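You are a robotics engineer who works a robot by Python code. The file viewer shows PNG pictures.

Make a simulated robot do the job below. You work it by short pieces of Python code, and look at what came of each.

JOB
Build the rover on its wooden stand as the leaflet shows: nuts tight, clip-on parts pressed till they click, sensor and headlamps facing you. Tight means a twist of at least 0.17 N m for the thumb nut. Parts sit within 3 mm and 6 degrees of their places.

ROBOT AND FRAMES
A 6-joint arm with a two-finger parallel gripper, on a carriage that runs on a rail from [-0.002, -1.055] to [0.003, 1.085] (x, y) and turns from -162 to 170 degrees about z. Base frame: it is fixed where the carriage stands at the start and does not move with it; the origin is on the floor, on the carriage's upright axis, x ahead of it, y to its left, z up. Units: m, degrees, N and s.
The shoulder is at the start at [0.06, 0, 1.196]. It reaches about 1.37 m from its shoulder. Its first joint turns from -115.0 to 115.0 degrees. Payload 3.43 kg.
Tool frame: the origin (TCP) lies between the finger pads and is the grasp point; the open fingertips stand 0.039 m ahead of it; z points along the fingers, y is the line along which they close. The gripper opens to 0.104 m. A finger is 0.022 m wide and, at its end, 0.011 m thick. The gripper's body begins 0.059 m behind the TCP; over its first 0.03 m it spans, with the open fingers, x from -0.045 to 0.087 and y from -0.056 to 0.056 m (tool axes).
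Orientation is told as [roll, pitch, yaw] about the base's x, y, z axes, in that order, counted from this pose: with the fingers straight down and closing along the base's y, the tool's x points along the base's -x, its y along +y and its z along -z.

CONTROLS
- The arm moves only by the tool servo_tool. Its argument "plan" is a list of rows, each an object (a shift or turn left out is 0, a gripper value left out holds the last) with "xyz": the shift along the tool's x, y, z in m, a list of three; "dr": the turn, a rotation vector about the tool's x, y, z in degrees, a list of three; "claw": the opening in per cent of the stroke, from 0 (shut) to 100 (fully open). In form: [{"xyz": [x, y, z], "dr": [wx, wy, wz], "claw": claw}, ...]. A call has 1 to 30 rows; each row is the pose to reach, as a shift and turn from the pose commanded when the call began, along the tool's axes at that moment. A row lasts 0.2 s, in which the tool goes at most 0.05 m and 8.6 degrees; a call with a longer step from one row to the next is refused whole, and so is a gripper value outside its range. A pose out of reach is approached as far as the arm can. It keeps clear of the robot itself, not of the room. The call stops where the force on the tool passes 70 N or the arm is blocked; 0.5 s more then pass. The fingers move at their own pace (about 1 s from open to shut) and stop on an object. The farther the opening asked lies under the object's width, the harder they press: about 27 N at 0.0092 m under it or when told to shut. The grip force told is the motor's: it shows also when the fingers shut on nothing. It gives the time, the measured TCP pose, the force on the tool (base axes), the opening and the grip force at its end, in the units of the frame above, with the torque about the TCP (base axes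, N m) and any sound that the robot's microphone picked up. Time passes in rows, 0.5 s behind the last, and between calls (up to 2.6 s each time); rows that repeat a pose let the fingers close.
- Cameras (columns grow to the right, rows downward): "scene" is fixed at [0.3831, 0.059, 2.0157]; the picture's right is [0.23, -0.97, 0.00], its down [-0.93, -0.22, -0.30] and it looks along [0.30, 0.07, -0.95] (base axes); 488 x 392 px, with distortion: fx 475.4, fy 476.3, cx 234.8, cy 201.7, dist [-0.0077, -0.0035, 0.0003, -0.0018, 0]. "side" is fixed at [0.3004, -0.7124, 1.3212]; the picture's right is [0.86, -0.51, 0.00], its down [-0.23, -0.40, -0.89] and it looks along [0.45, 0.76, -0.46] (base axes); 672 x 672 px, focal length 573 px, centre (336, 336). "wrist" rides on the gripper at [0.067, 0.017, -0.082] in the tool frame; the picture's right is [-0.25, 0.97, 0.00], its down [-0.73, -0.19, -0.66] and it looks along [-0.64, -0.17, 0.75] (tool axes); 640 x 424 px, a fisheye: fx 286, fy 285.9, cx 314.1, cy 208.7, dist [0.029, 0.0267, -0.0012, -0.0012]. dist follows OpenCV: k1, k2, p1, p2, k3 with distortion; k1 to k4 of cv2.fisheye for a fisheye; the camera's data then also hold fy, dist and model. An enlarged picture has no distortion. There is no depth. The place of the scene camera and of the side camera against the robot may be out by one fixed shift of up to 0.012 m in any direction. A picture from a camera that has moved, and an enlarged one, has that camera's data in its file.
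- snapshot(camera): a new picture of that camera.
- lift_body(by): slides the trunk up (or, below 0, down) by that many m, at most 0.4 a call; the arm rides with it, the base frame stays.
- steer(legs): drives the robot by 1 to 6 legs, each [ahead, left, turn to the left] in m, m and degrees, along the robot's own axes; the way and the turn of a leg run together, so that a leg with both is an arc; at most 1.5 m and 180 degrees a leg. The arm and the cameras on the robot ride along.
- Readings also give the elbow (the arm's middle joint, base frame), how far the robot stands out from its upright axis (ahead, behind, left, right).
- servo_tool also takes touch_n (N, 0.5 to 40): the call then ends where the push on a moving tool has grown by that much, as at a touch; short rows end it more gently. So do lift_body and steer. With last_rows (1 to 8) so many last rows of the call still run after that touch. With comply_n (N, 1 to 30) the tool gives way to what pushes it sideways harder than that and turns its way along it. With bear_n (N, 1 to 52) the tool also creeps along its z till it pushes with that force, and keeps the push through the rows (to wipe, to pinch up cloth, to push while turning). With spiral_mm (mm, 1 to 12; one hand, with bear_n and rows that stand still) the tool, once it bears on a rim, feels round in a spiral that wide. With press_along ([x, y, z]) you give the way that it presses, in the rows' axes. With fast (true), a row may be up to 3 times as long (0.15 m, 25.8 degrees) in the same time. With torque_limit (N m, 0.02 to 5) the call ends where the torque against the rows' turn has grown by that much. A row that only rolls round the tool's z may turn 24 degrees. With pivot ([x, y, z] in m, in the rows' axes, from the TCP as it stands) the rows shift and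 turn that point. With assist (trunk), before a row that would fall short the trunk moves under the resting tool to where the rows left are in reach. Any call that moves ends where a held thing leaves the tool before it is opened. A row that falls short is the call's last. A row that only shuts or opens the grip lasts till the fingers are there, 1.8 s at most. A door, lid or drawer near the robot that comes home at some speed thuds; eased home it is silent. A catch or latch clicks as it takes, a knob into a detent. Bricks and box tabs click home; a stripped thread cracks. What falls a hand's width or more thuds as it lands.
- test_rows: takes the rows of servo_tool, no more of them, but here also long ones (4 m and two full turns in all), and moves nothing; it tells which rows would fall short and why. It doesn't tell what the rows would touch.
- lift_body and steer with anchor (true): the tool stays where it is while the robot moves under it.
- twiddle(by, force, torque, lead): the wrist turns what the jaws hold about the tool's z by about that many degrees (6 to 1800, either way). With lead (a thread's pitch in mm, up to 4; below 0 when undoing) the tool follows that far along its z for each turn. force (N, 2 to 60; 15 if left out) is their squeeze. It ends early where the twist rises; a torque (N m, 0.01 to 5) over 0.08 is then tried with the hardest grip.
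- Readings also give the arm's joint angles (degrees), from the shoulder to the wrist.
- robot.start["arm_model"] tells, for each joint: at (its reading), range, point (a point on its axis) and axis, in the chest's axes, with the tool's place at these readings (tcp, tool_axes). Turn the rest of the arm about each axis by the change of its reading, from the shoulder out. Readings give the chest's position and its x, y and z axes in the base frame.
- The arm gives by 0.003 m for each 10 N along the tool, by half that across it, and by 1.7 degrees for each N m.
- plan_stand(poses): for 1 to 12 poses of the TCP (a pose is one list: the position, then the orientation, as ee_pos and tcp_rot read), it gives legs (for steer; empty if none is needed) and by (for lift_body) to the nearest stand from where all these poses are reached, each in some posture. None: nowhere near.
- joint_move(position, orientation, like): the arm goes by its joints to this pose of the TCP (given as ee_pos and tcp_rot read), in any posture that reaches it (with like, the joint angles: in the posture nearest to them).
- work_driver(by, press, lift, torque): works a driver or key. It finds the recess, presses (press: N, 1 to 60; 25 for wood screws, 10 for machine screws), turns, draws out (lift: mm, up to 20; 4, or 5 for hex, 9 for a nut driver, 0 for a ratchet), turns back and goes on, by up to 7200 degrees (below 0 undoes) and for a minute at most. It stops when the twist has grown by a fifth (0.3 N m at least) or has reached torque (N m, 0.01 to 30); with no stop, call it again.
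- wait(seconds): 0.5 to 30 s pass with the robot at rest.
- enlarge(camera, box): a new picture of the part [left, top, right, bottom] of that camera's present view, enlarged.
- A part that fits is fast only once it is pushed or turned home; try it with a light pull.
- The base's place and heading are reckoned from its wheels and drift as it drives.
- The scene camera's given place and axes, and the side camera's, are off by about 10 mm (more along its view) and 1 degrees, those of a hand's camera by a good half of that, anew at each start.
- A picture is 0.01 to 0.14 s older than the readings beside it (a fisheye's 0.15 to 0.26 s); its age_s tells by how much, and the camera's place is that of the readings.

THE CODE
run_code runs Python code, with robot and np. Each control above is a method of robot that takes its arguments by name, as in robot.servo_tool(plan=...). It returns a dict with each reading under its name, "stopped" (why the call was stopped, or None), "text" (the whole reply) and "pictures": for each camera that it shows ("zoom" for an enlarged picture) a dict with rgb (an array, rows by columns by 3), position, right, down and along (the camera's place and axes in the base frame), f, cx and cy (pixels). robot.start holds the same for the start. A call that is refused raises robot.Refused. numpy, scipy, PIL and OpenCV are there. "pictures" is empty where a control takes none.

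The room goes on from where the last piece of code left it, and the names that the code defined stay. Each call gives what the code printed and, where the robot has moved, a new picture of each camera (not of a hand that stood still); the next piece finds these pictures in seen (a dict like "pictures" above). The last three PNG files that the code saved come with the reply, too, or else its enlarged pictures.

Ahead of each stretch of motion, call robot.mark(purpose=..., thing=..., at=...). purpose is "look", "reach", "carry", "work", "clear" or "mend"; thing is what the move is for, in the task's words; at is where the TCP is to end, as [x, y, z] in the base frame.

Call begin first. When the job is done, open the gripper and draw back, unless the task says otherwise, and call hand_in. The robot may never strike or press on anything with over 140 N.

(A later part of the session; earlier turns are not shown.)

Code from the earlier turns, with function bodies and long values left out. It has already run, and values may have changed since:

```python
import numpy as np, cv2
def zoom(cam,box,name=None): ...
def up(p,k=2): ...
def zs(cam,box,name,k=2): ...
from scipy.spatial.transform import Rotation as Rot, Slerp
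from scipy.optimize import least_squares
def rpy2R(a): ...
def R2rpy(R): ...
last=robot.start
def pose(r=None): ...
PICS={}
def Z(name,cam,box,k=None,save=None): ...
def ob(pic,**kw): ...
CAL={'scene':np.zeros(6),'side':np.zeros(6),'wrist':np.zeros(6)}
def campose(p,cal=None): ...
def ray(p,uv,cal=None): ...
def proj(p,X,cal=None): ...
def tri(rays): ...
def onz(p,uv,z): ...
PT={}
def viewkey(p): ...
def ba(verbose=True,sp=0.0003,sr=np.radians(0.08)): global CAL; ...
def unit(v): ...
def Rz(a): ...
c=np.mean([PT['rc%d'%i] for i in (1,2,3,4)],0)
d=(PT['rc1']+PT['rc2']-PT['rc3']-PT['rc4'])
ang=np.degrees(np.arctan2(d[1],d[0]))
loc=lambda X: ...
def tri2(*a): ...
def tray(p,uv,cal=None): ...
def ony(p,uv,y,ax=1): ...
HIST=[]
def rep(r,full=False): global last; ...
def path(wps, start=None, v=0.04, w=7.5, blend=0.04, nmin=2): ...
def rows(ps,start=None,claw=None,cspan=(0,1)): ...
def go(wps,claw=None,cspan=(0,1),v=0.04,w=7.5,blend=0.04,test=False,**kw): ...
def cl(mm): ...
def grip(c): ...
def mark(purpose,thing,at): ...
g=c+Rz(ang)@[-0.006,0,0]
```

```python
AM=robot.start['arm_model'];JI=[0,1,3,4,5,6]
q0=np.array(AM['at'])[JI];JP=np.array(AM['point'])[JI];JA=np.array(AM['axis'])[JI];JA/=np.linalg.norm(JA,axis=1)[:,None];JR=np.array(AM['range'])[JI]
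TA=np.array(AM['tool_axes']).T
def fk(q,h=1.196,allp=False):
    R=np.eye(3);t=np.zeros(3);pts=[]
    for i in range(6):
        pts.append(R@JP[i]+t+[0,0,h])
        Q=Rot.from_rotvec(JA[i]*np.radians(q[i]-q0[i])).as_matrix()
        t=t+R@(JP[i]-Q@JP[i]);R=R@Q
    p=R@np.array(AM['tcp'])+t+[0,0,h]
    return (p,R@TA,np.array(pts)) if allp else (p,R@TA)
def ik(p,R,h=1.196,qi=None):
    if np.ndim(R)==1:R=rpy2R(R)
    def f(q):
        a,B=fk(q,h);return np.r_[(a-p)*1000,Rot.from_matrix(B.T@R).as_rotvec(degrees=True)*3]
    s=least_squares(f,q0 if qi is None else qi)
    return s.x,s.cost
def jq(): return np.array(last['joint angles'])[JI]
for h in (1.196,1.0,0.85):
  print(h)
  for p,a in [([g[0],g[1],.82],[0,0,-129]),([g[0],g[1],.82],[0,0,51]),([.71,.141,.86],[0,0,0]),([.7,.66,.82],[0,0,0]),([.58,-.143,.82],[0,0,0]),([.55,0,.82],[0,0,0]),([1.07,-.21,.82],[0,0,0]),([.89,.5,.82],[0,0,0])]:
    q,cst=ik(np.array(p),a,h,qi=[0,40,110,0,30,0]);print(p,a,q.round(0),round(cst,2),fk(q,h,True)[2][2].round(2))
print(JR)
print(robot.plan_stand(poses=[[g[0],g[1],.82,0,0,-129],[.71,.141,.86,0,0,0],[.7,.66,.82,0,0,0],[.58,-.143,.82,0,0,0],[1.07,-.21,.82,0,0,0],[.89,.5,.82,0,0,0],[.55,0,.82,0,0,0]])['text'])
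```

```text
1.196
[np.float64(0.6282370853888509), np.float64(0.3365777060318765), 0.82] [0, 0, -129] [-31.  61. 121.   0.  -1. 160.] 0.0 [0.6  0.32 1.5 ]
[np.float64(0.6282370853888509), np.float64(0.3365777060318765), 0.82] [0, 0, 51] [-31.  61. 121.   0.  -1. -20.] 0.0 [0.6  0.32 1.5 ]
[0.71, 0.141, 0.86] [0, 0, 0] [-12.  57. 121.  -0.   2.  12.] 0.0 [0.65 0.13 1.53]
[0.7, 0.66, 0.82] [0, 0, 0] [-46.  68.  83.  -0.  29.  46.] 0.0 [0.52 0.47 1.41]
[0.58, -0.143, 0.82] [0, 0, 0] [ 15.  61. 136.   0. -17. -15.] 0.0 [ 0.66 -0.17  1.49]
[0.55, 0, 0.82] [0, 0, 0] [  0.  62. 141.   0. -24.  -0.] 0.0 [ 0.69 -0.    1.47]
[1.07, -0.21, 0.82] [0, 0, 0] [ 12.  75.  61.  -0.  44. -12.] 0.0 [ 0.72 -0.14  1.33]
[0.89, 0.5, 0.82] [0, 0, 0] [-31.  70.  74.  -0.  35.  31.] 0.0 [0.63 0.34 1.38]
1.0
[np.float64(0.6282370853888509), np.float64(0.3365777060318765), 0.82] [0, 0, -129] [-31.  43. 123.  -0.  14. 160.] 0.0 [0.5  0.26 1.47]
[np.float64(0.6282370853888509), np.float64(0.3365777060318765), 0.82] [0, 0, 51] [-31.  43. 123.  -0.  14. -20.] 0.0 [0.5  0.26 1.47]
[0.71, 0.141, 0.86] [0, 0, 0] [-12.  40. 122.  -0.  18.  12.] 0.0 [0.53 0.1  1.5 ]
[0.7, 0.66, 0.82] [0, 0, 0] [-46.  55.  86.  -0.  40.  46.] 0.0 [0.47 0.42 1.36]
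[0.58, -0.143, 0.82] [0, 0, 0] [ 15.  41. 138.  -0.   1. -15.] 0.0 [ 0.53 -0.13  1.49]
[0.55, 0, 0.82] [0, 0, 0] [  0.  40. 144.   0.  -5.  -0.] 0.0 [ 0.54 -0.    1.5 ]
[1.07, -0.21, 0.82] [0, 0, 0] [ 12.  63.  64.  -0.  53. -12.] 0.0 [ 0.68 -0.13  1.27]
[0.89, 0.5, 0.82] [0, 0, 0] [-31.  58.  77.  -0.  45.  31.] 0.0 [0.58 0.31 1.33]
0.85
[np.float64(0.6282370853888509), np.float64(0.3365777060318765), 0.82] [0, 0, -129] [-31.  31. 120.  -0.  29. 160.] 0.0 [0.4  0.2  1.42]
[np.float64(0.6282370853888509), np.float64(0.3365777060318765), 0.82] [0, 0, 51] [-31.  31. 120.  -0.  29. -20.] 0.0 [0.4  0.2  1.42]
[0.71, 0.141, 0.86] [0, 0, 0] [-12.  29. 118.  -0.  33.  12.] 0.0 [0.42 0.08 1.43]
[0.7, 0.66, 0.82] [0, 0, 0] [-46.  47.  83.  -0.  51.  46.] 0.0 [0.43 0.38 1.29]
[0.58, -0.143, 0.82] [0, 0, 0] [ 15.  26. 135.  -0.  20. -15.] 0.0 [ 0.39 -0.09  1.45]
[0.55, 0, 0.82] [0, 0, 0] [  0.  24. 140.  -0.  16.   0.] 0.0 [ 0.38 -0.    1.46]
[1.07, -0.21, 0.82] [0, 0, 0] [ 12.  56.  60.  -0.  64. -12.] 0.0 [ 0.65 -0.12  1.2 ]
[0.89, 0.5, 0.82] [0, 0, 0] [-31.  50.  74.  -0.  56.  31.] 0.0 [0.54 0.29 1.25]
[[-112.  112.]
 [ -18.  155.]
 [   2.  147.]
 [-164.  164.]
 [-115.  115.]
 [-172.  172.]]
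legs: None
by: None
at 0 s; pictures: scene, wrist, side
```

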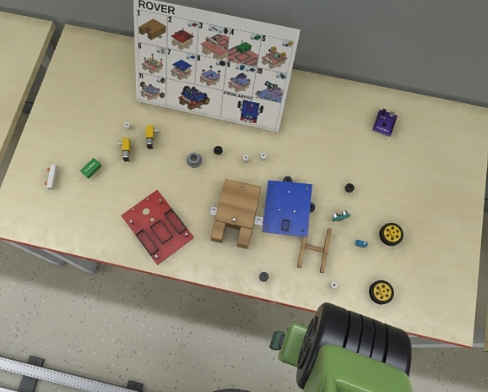

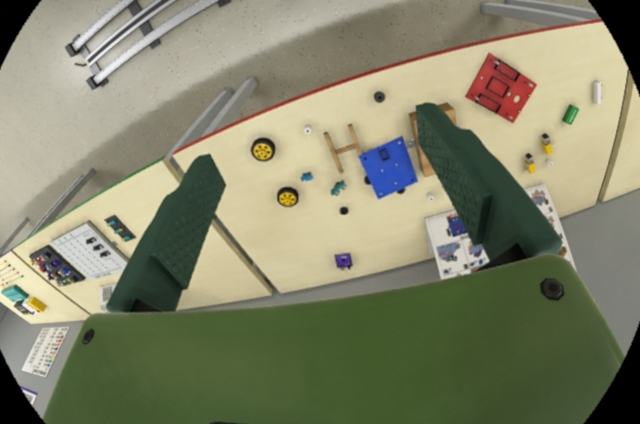

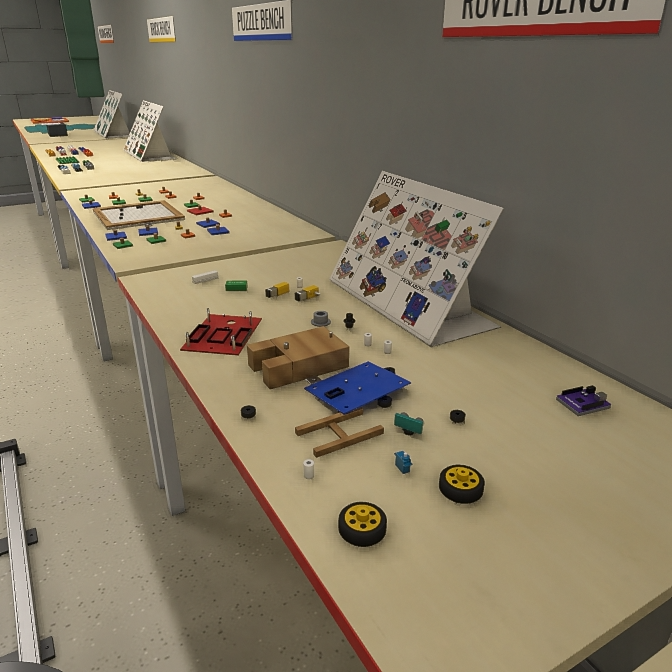

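```python
for ps in [[g[0],g[1],.82,0,0,-129],[g[0],g[1],.82,0,0,51],[g[0],g[1],.92,0,0,0],[.71,.141,.86,0,0,0],[.7,.66,.82,0,0,0],[.58,-.143,.82,0,0,0],[1.07,-.21,.82,0,0,0],[.89,.5,.82,0,0,0],[.55,0,.82,0,0,0]]:
    print(np.round(ps,2),robot.plan_stand(poses=[[float(a) for a in ps]])['text'].replace('\n',' '))
go([([.5,.1,1.3],[0,0,-30]),([g[0],g[1],1.15],[0,0,-100]),([g[0],g[1],0.92],[0,0,ang-180]),([g[0],g[1],0.82],None)],test=True)
```

```text
[   0.63    0.34    0.82    0.      0.   -129.  ] legs: [[0.0, 0.0, 15.0]] by: 0.0
[ 0.63  0.34  0.82  0.    0.   51.  ] legs: [[0.0, 0.0, 15.0]] by: 0.0
[0.63 0.34 0.92 0.   0.   0.  ] legs: [[0.0, 0.0, 15.0]] by: 0.0
[0.71 0.14 0.86 0.   0.   0.  ] legs: [] by: 0.0
[0.7  0.66 0.82 0.   0.   0.  ] legs: [[0.0, 0.0, 30.0]] by: 0.0
[ 0.58 -0.14  0.82  0.    0.    0.  ] legs: [] by: 0.0
[ 1.07 -0.21  0.82  0.    0.    0.  ] legs: [] by: -0.1
[0.89 0.5  0.82 0.   0.   0.  ] legs: [[0.0005, 0.2227, 0.0]] by: 0.0
[0.55 0.   0.82 0.   0.   0.  ] legs: [] by: 0.0
24 would fall short: row 10, 11, 12, 13, 14, 15, 16, 17, 18, 19, 20, 21, 22, 23, 24 (row 10: the arm would meet the robot's body; short by 0.032 m and 7.0 degrees; no clear posture reaches the last pose from here; with assist the robot looks for a place from which the rows are in reach)
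at 0 s; pictures: scene, wrist, side
```

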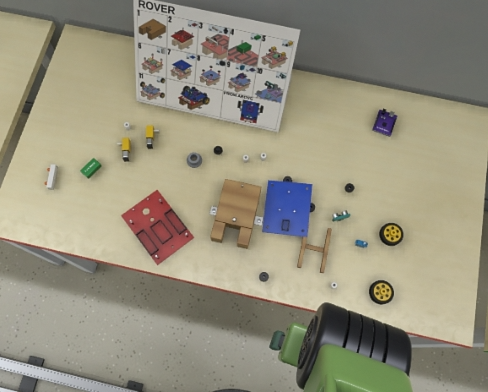

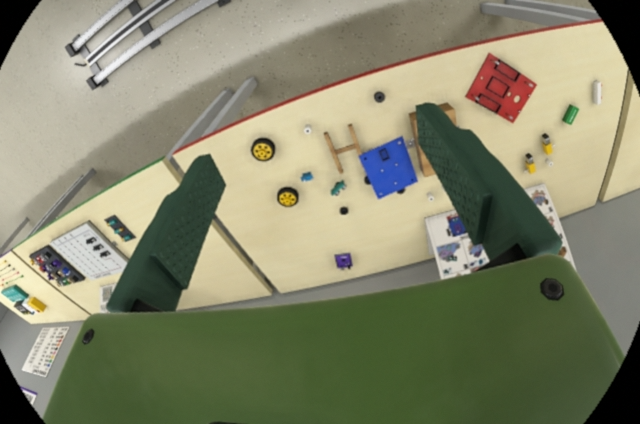

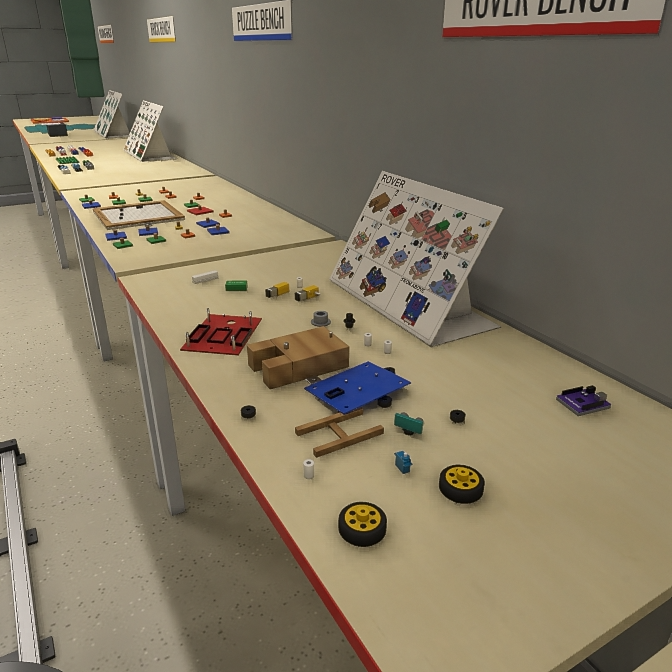

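```python
def tst(wps,**k):
    ps=path(wps,**k);rw=rows(ps);kk=int(np.ceil(len(rw)/30));rw=rw[::-1][::kk][::-1];ps=ps[::-1][::kk][::-1]
    r=robot.test_rows(plan=rw);return r,ps
import re
def sweep(rad,z,az):
    base=[([.5,0,1.33],[0,0,0]),([.06+rad,0,z],None)]
    ps=path(base,v=.2,w=30)
    a=np.linspace(0,az,30-len(ps)+1)[1:]
    n0=len(ps)
    ps+=[(np.array([.06+rad*np.cos(np.radians(x)),rad*np.sin(np.radians(x)),z]),rpy2R([0,0,x])) for x in a]
    t=robot.test_rows(plan=rows(ps))['text']
    m=re.search(r'\(row (\d+): ([^;]*)',t)
    if m:
        i=int(m.group(1))-1-n0;print(rad,z,'stop at az',a[i].round(1) if i>=0 else 'base',m.group(2))
    else: print(rad,z,az,t[:100])
for rad,z in[(.55,1.3),(.55,.85),(.65,1.3),(.65,.85),(.9,1.3),(.9,.85),(1.05,1.2)]:
    sweep(rad,z,60);sweep(rad,z,-90)
```

```text
0.55 1.3 stop at az 22.2 the arm would meet the robot's body
0.55 1.3 stop at az -23.3 the arm would meet the robot's body
0.55 0.85 stop at az 21.6 the arm would meet the robot's body
0.55 0.85 stop at az -21.6 the arm would meet the robot's body
0.65 1.3 stop at az 23.1 the arm would meet the robot's body
0.65 1.3 stop at az -24.2 the arm would meet the robot's body
0.65 0.85 stop at az 22.5 the arm would meet the robot's body
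0.65 0.85 stop at az -22.5 the arm would meet the robot's body
0.9 1.3 stop at az 21.6 the arm would meet the robot's body
0.9 1.3 stop at az -21.6 the arm would meet the robot's body
0.9 0.85 stop at az 22.5 the arm would meet the robot's body
0.9 0.85 stop at az -22.5 the arm would meet the robot's body
1.05 1.2 stop at az 22.5 the arm would meet the robot's body
1.05 1.2 stop at az -22.5 the arm would meet the robot's body
at 0 s; pictures: scene, wrist, side
```

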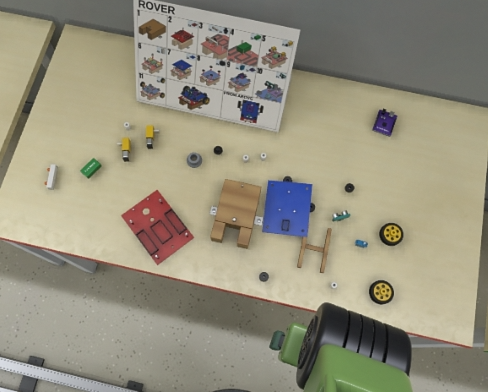

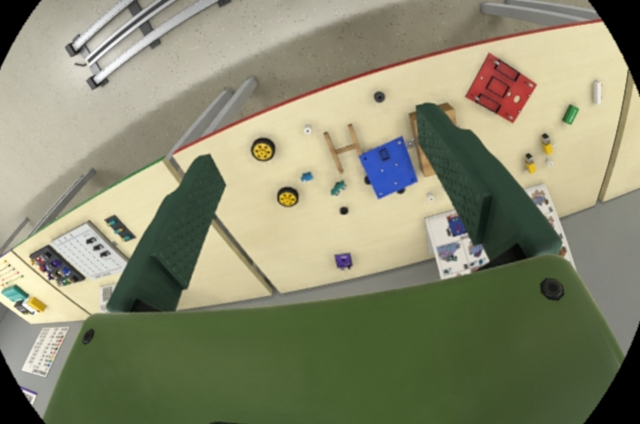

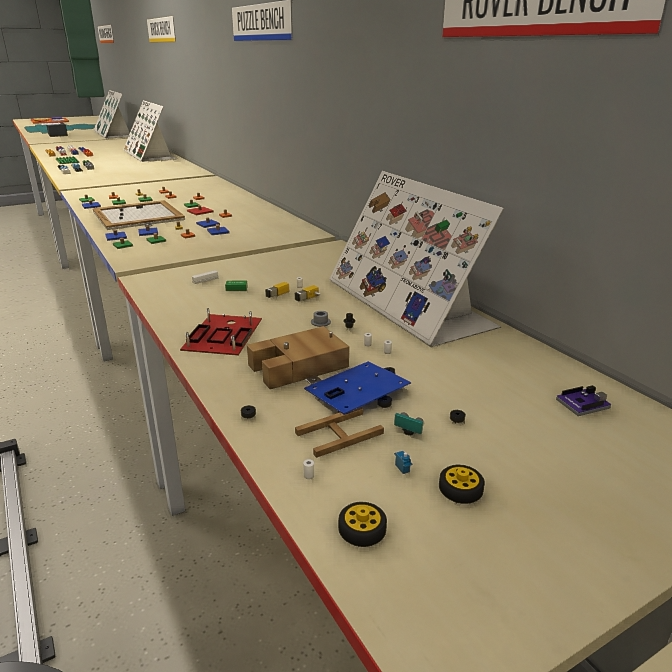

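```python
mark('reach','red chassis plate',[g[0],g[1],0.92])
rep(robot.lift_body(by=-0.4),True)
def sweep2(rad,z,az,H=0):
    sh=Rz(H)@[.06,0,0]
    ps=path([(sh+Rz(H)@[rad,0,z],[0,0,H])],v=.2,w=30);n0=len(ps)
    a=np.sign(az)*np.linspace(17,abs(az),30-len(ps))
    ps+=[(sh+Rz(H+x)@[rad,0,z],rpy2R([0,0,H+x])) for x in a]
    t=robot.test_rows(plan=rows(ps))['text']
    m=re.search(r'\(row (\d+): ([^;]*)',t)
    if m:
        i=int(m.group(1))-1-n0;print(rad,z,'stop at az',a[i].round(1) if i>=0 else 'base',m.group(2))
    else: print(rad,z,az,t[:100])
for rad,z in[(.65,.85),(.92,.85)]:
    sweep2(rad,z,27);sweep2(rad,z,-27)
```

```text
time_s: 5.2
ee_pos: [0.3904, -0.0442, 0.916]
tcp_rot: [-0.1, 0.2, -7.0]
contact_force: [-0.6, 0.0, -0.4]
torque: [0.01, 0.0, -0.01]
grip_width: 0.1042
grasp_force: 0.0
joint angles: [7.6, -0.5, 0.0, 146.6, -0.1, 34.2, -0.5]
elbow: [0.099, -0.0068, 1.485]
trunk travel left (down, up): [-0.411, 0.579]
robot x, y, heading: [-0.0007, -0.0013, -0.0]
stands out: [0.457, 0.254, 1.315, 1.285]
chest position: [-0.0005, -0.0005, 0.7948]
chest axes: [[1.0, 0.0, 0.0], [0.0, 1.0, 0.0], [0.0, 0.0, 1.0]]
0.65 0.85 stop at az 17.0 the arm would meet the robot's body
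0.65 0.85 stop at az -17.0 the arm would meet the robot's body
0.92 0.85 stop at az 17.0 the arm would meet the robot's body
0.92 0.85 stop at az -17.0 the arm would meet the robot's body
at 5 s; pictures: scene, wrist, side
```

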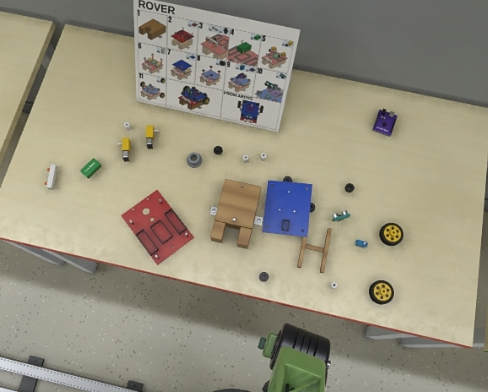

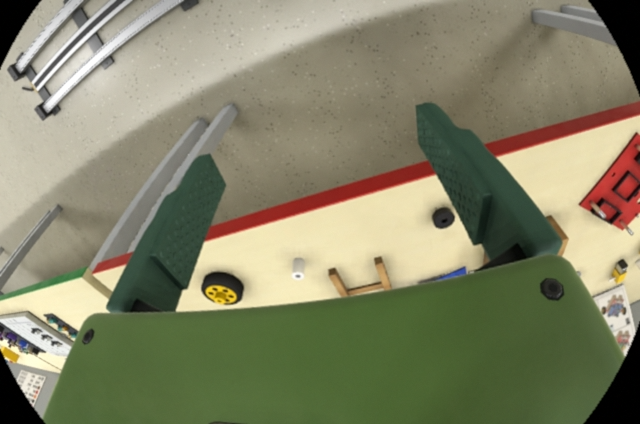

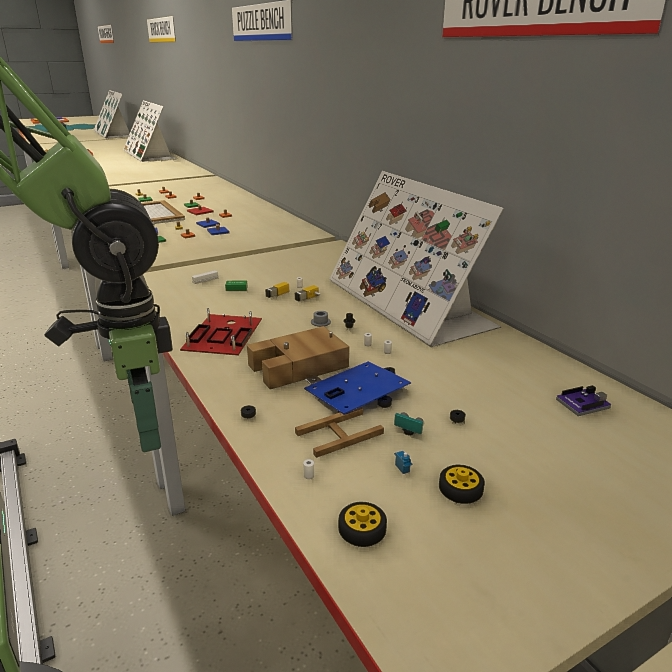

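```python
def sweep2(rad,z,az,H=0,a0=0):
    sh=Rz(H)@[.06,0,0]
    ps=path([(sh+Rz(H)@[rad,0,z],[0,0,H])],v=.2,w=30);n0=len(ps)
    a=np.sign(az)*np.linspace(a0,abs(az),30-len(ps))
    ps+=[(sh+Rz(H+x)@[rad,0,z],rpy2R([0,0,H+x])) for x in a]
    t=robot.test_rows(plan=rows(ps))['text']
    m=re.search(r'\(row (\d+): ([^;]*)',t)
    if m:
        i=int(m.group(1))-1-n0;print(rad,z,'stop at az',a[i].round(1) if i>=0 else 'base',t[t.find('('):])
    else: print(rad,z,az,t[:100])
for rad,z in[(.65,.85),(.92,.85)]:
    sweep2(rad,z,25);sweep2(rad,z,-25)
Z('d1','side',[40,290,210,460],save='a.png')
Z('w1a','wrist',[195,200,345,320],k=1.5,save='b.png');Z('w1b','wrist',[560,130,640,250],k=1.5,save='c.png')
```

```text
0.65 0.85 stop at az 13.0 (row 18: the arm would meet the robot's body; short by 0.014 m and 1.0 degrees; no clear posture reaches the last pose from here; with assist the robot looks for a place from which the rows are in reach)
0.65 0.85 stop at az -12.0 (row 17: the arm would meet the robot's body; short by 0.004 m and 0.0 degrees; no clear posture reaches the last pose from here; with assist the robot looks for a place from which the rows are in reach)
0.92 0.85 stop at az 12.5 (row 18: the arm would meet the robot's body; short by 0.012 m and 1.0 degrees; no clear posture reaches the last pose from here; with assist the robot looks for a place from which the rows are in reach)
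0.92 0.85 stop at az -12.5 (row 18: the arm would meet the robot's body; short by 0.014 m and 1.0 degrees; no clear posture reaches the last pose from here; with assist the robot looks for a place from which the rows are in reach)
at 5 s; pictures: scene, wrist, side, a.png, b.png, c.png
```

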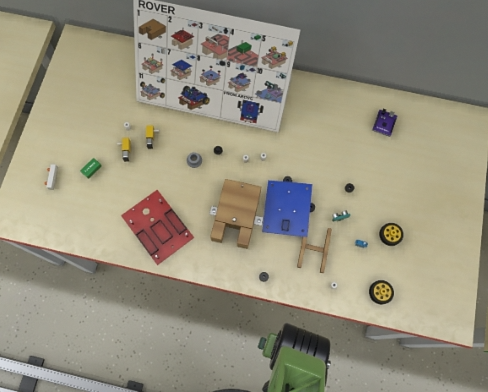

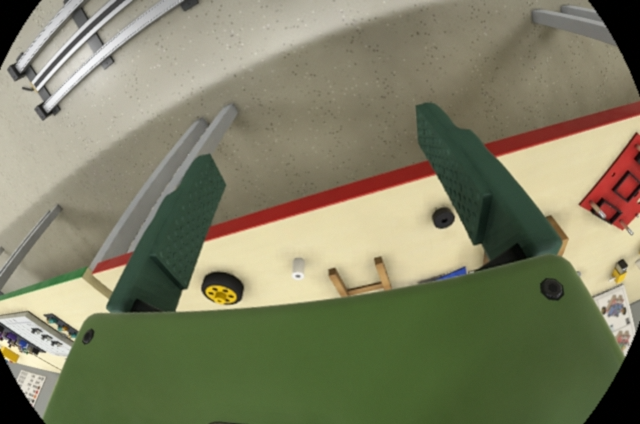

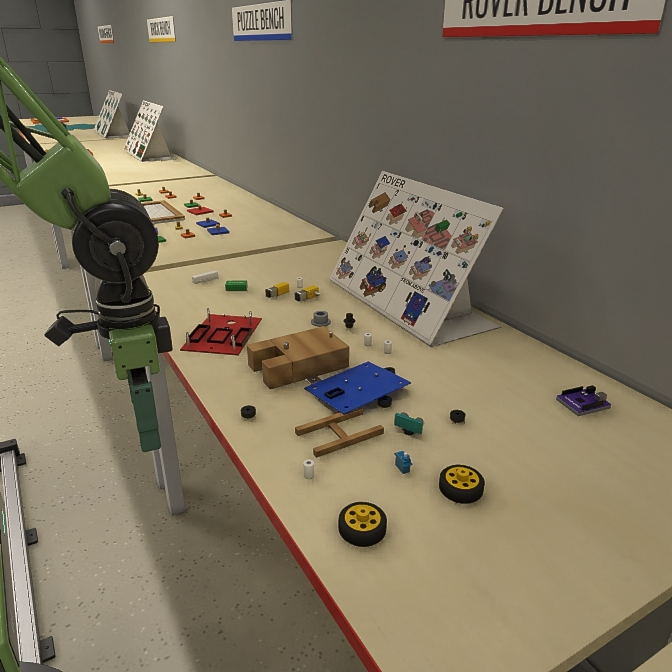

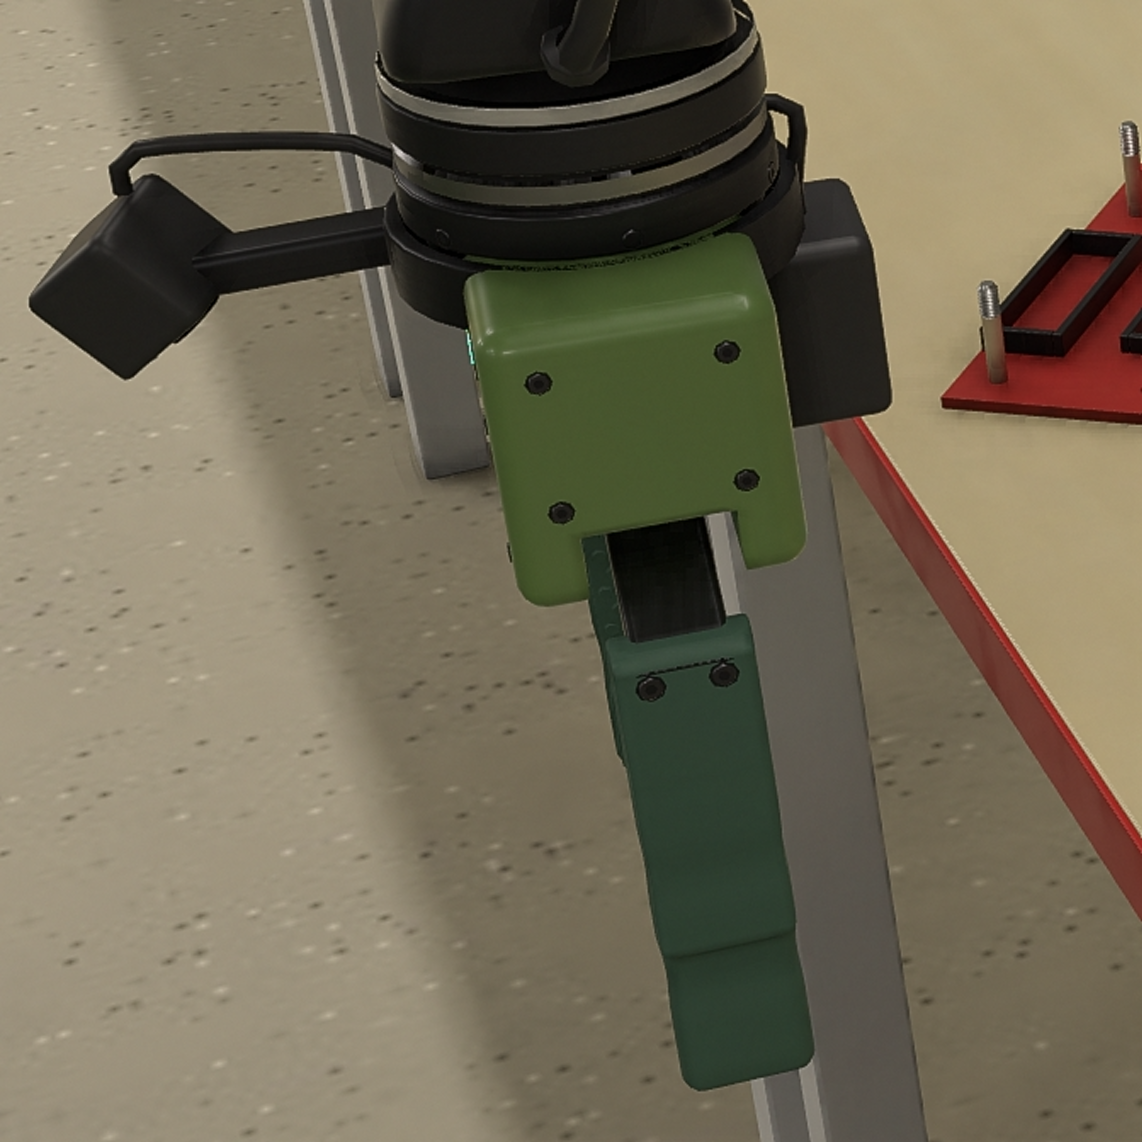

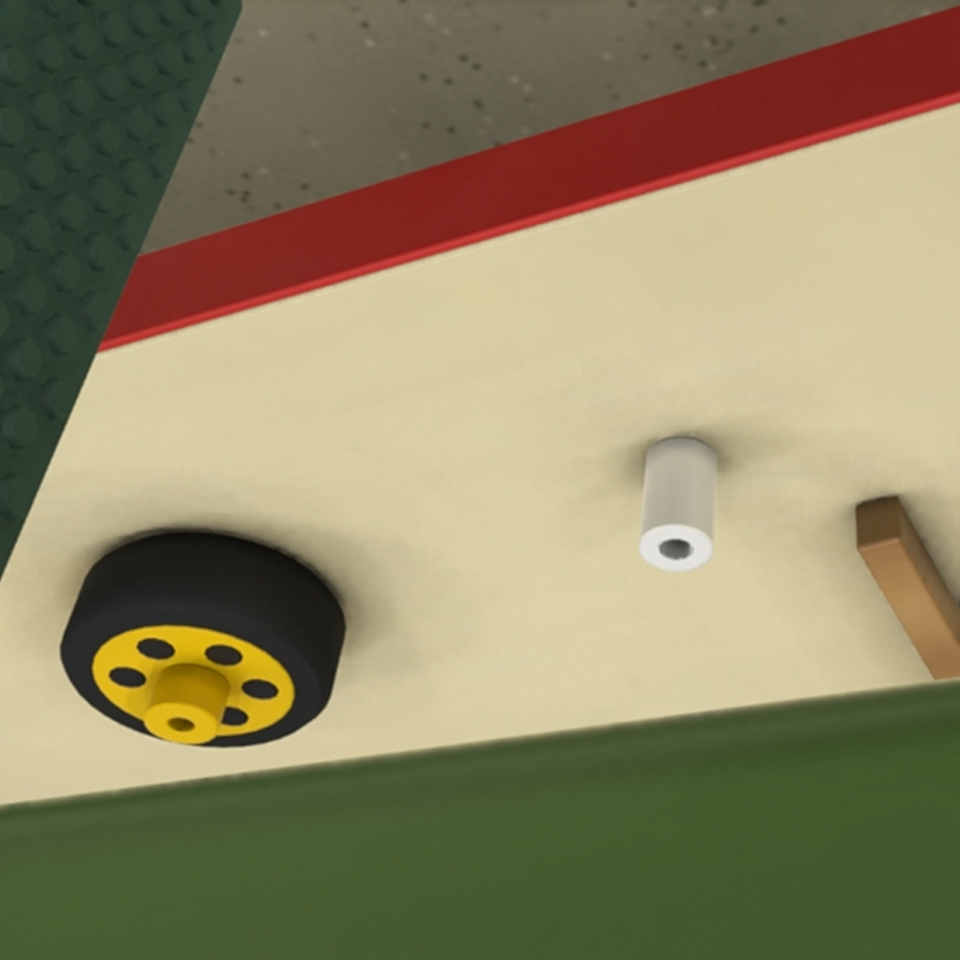

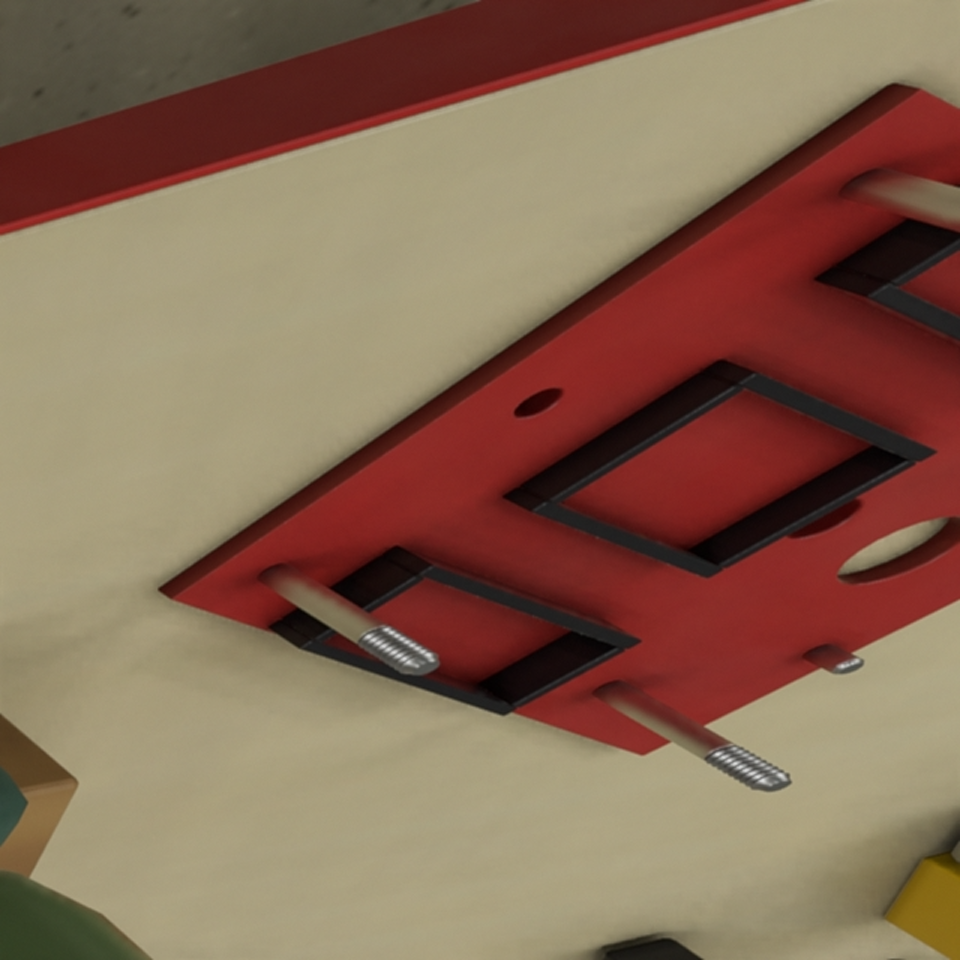

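```python
ob('w1a',wh1=(181,724),sp4=(676,549))
ob('w1b',rc3=(172,598),rc4=(919,89),rc2=(642,755),rh3=(538,403),rs3=(430,663),rs2=(783,782),rp2=(850,664))
for az in (11,13,15,17,19,20.5,22,25):
    ps=[[.06+.7*np.cos(np.radians(s*az)),.7*np.sin(np.radians(s*az)),.85,0,0,0] for s in (1,-1)]
    print(az,robot.plan_stand(poses=[[float(a) for a in p] for p in ps])['text'].replace('\n',' '))
dps=ba();print(dps*[1000,1000,1000,57.3,57.3,57.3])
for n in ['rc1','rc3','pinA','pinB','sp4']:print(n,PT[n])
```

```text
11 legs: [] by: 0.0
13 legs: [] by: 0.1
15 legs: [] by: 0.2
17 legs: [] by: 0.2
19 legs: [] by: 0.2
20.5 legs: [] by: 0.2
22 legs: [[0.0005, 0.2227, 0.0], [0.0, 0.0, -15.0]] by: 0.2
25 legs: None by: None
cost 28.680141096921627 362
scene [-5.4502  5.98   -0.2999] [ 0.1362  0.6996 -0.3366] sd [4.8 4.6 4. ] [0.15 0.16 0.39]
side [-7.2591  2.828  -8.2087] [ 0.7494 -0.804   0.2739] sd [5.8 3.9 3.9] [0.07 0.08 0.39]
wrist [-1.5043 -0.7866 -0.9014] [ 0.4146  0.5023 -0.1422] sd [3.8 3.7 3.7] [0.09 0.1  0.39]
[[-0.0017  0.1104  0.0053 -0.0043  0.0109  0.0229]
 [ 0.0094 -0.116  -0.0003 -0.0035  0.0029 -0.0192]]
rc1 [0.6395 0.4481 0.7768]
rc3 [0.6254 0.2397 0.7768]
pinA [0.6846 0.1436 0.8293]
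pinB [0.7793 0.1439 0.8285]
sp4 [ 0.5815 -0.1416  0.7958]
at 5 s; pictures: scene, wrist, side
```

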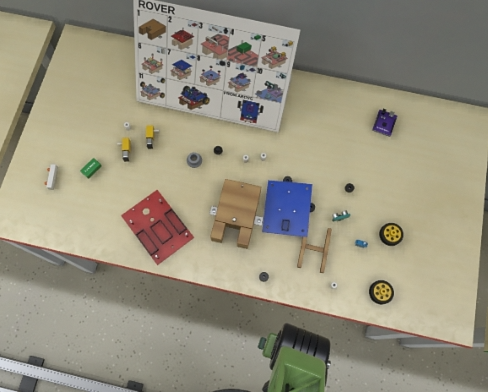

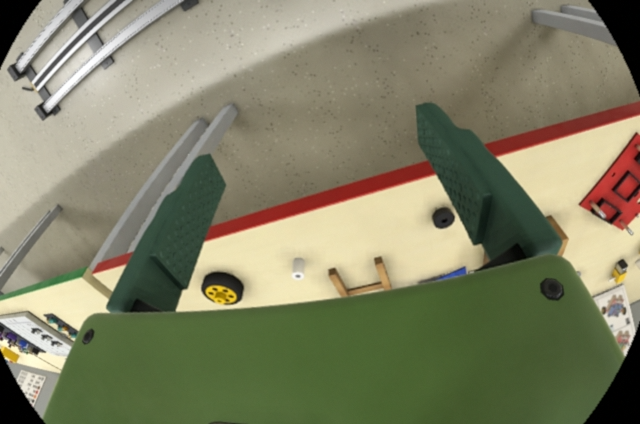

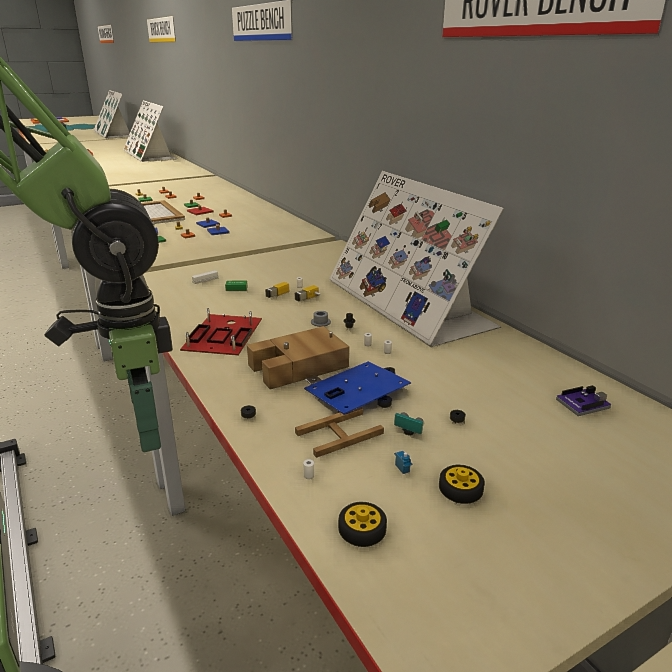

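```python
t,R=PICS['d1']['tcp']
for x in (.011,0,-.011):print(proj('d1',t+R@[x,-.063,.039]))
mark('reach','red chassis plate',[g[0],g[1],0.92])
rep(robot.lift_body(by=0.2))
rep(robot.steer(legs=[[0,0,25]]),True)
g=g+[0.0005,0.0025,0]
go([([.52,.26,1.09],[0,0,-40]),([g[0],g[1],0.92],[0,0,ang-180])],test=True)
for p in [[.70,.663,.82],[.663,.096,.86],[.78,.096,.86],[.888,.107,.82]]:
    r,_=tst([([.6,.25,1.1],[0,0,10]),(p,[0,0,10])]);print(p,r['text'])
```

```text
[ 678.5832 1061.4741]
[ 741.4663 1047.1309]
[ 803.6547 1032.9462]
t 8.2 p [0.3914, -0.0446, 1.1141] [-0.1, 0.3, -7.0] F [-0.1, 0.1, 0.6] T [-0.04, -0.01, 0.02] w 0.1042 0.1 stop None {}
time_s: 9.7
ee_pos: [0.3754, 0.1255, 1.1148]
tcp_rot: [-0.3, 0.3, 18.2]
contact_force: [-0.1, -0.3, 0.5]
torque: [-0.01, 0.01, 0.0]
grip_width: 0.1042
grasp_force: 0.1
joint angles: [7.5, -0.4, 0.0, 146.7, -0.4, 34.0, -0.2]
elbow: [0.0921, 0.0395, 1.6875]
trunk travel left (down, up): [-0.611, 0.379]
robot x, y, heading: [-0.0007, -0.0034, 25.4]
stands out: [0.684, 0.672, 1.246, 1.219]
chest position: [0.0, -0.0002, 0.9967]
chest axes: [[0.9049, 0.4256, 0.0], [-0.4256, 0.9049, -0.0002], [-0.0001, 0.0001, 1.0]]
22 every row is in reach
[0.7, 0.663, 0.82] every row is in reach
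[0.663, 0.096, 0.86] every row is in reach
[0.78, 0.096, 0.86] every row is in reach
[0.888, 0.107, 0.82] every row is in reach
at 10 s; pictures: scene, wrist, side
```

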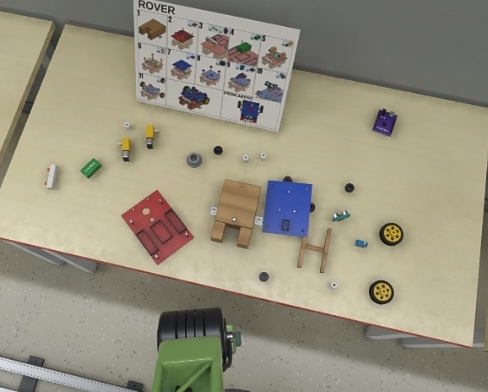

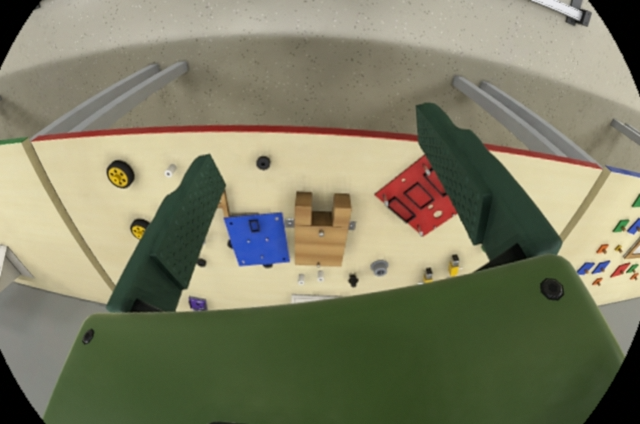

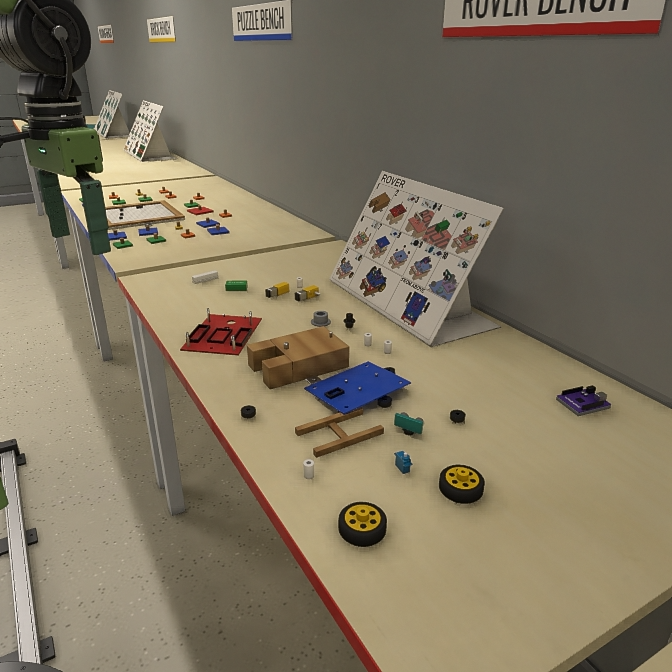

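```python
STAND=1
for p in PICS.values(): p['stand']=0
_Z=Z
def Z(name,cam,box,k=None,save=None):
    p=_Z(name,cam,[int(round(b)) for b in box],k or {'scene':2,'side':1.5,'wrist':1.5}[cam],save);p['stand']=STAND;p['w']=last['grip_width'];return p
BASEP={k:{a:b for a,b in v.items() if a!='rgb'} for k,v in robot.start['pictures'].items()}
t,R=pose(robot.start);w_=BASEP['wrist'];WC=R.T@(w_['position']-t);WM=R.T@np.stack([w_['right'],w_['down'],w_['along']],1)
def rawpx(cam,X):
    b=BASEP[cam];X=np.atleast_2d(X)
    if cam=='wrist':
        t,R=pose();c=CAL['wrist'];C=t+R@(WC+c[:3]);M=R@Rot.from_rotvec(c[3:]).as_matrix()@WM
        q=(X-C)@M;r=np.hypot(q[:,0],q[:,1]);th=np.arctan2(r,q[:,2]);k=b['dist']
        td=th*(1+k[0]*th**2+k[1]*th**4+k[2]*th**6+k[3]*th**8)
        return np.stack([b['f']*td*q[:,0]/r+b['cx'],b['fy']*td*q[:,1]/r+b['cy']],1)
    return proj(dict(b,cam=cam,k=1),X)
def ZA(name,cam,Xs,pad=12,k=None,save=None):
    uv=rawpx(cam,np.array(Xs));W,H={'wrist':(640,424),'side':(672,672),'scene':(488,392)}[cam]
    lo=np.maximum(uv.min(0)-pad,0);hi=np.minimum(uv.max(0)+pad,[W,H])
    return Z(name,cam,[*lo,*hi],k,save)
Z('w2a','wrist',[225,150,360,290],save='a.png')
go([([.52,.26,1.09],[0,0,-40]),([g[0],g[1],0.90],[0,0,ang-180])],claw=cl(79))
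ZA('w3a','wrist',[PT['rc%d'%i] for i in (1,2,3,4)],k=2,save='b.png')
ZA('d3','side',[pose()[0]+[0,0,-.04],PT['rc3'],PT['rc1'],pose()[0]+[0,0,.05]],pad=25,save='c.png')
```

```text
t 14.5 p [0.6259, 0.3407, 0.8989] [0.1, -0.1, -129.1] F [0.4, -0.4, 0.6] T [0.03, -0.04, 0.0] w 0.0788 0.0 stop None {"joints allow a turn about the tool's z of": [10.0, -330.0]}
at 15 s; pictures: scene, wrist, side, a.png, b.png, c.png
```

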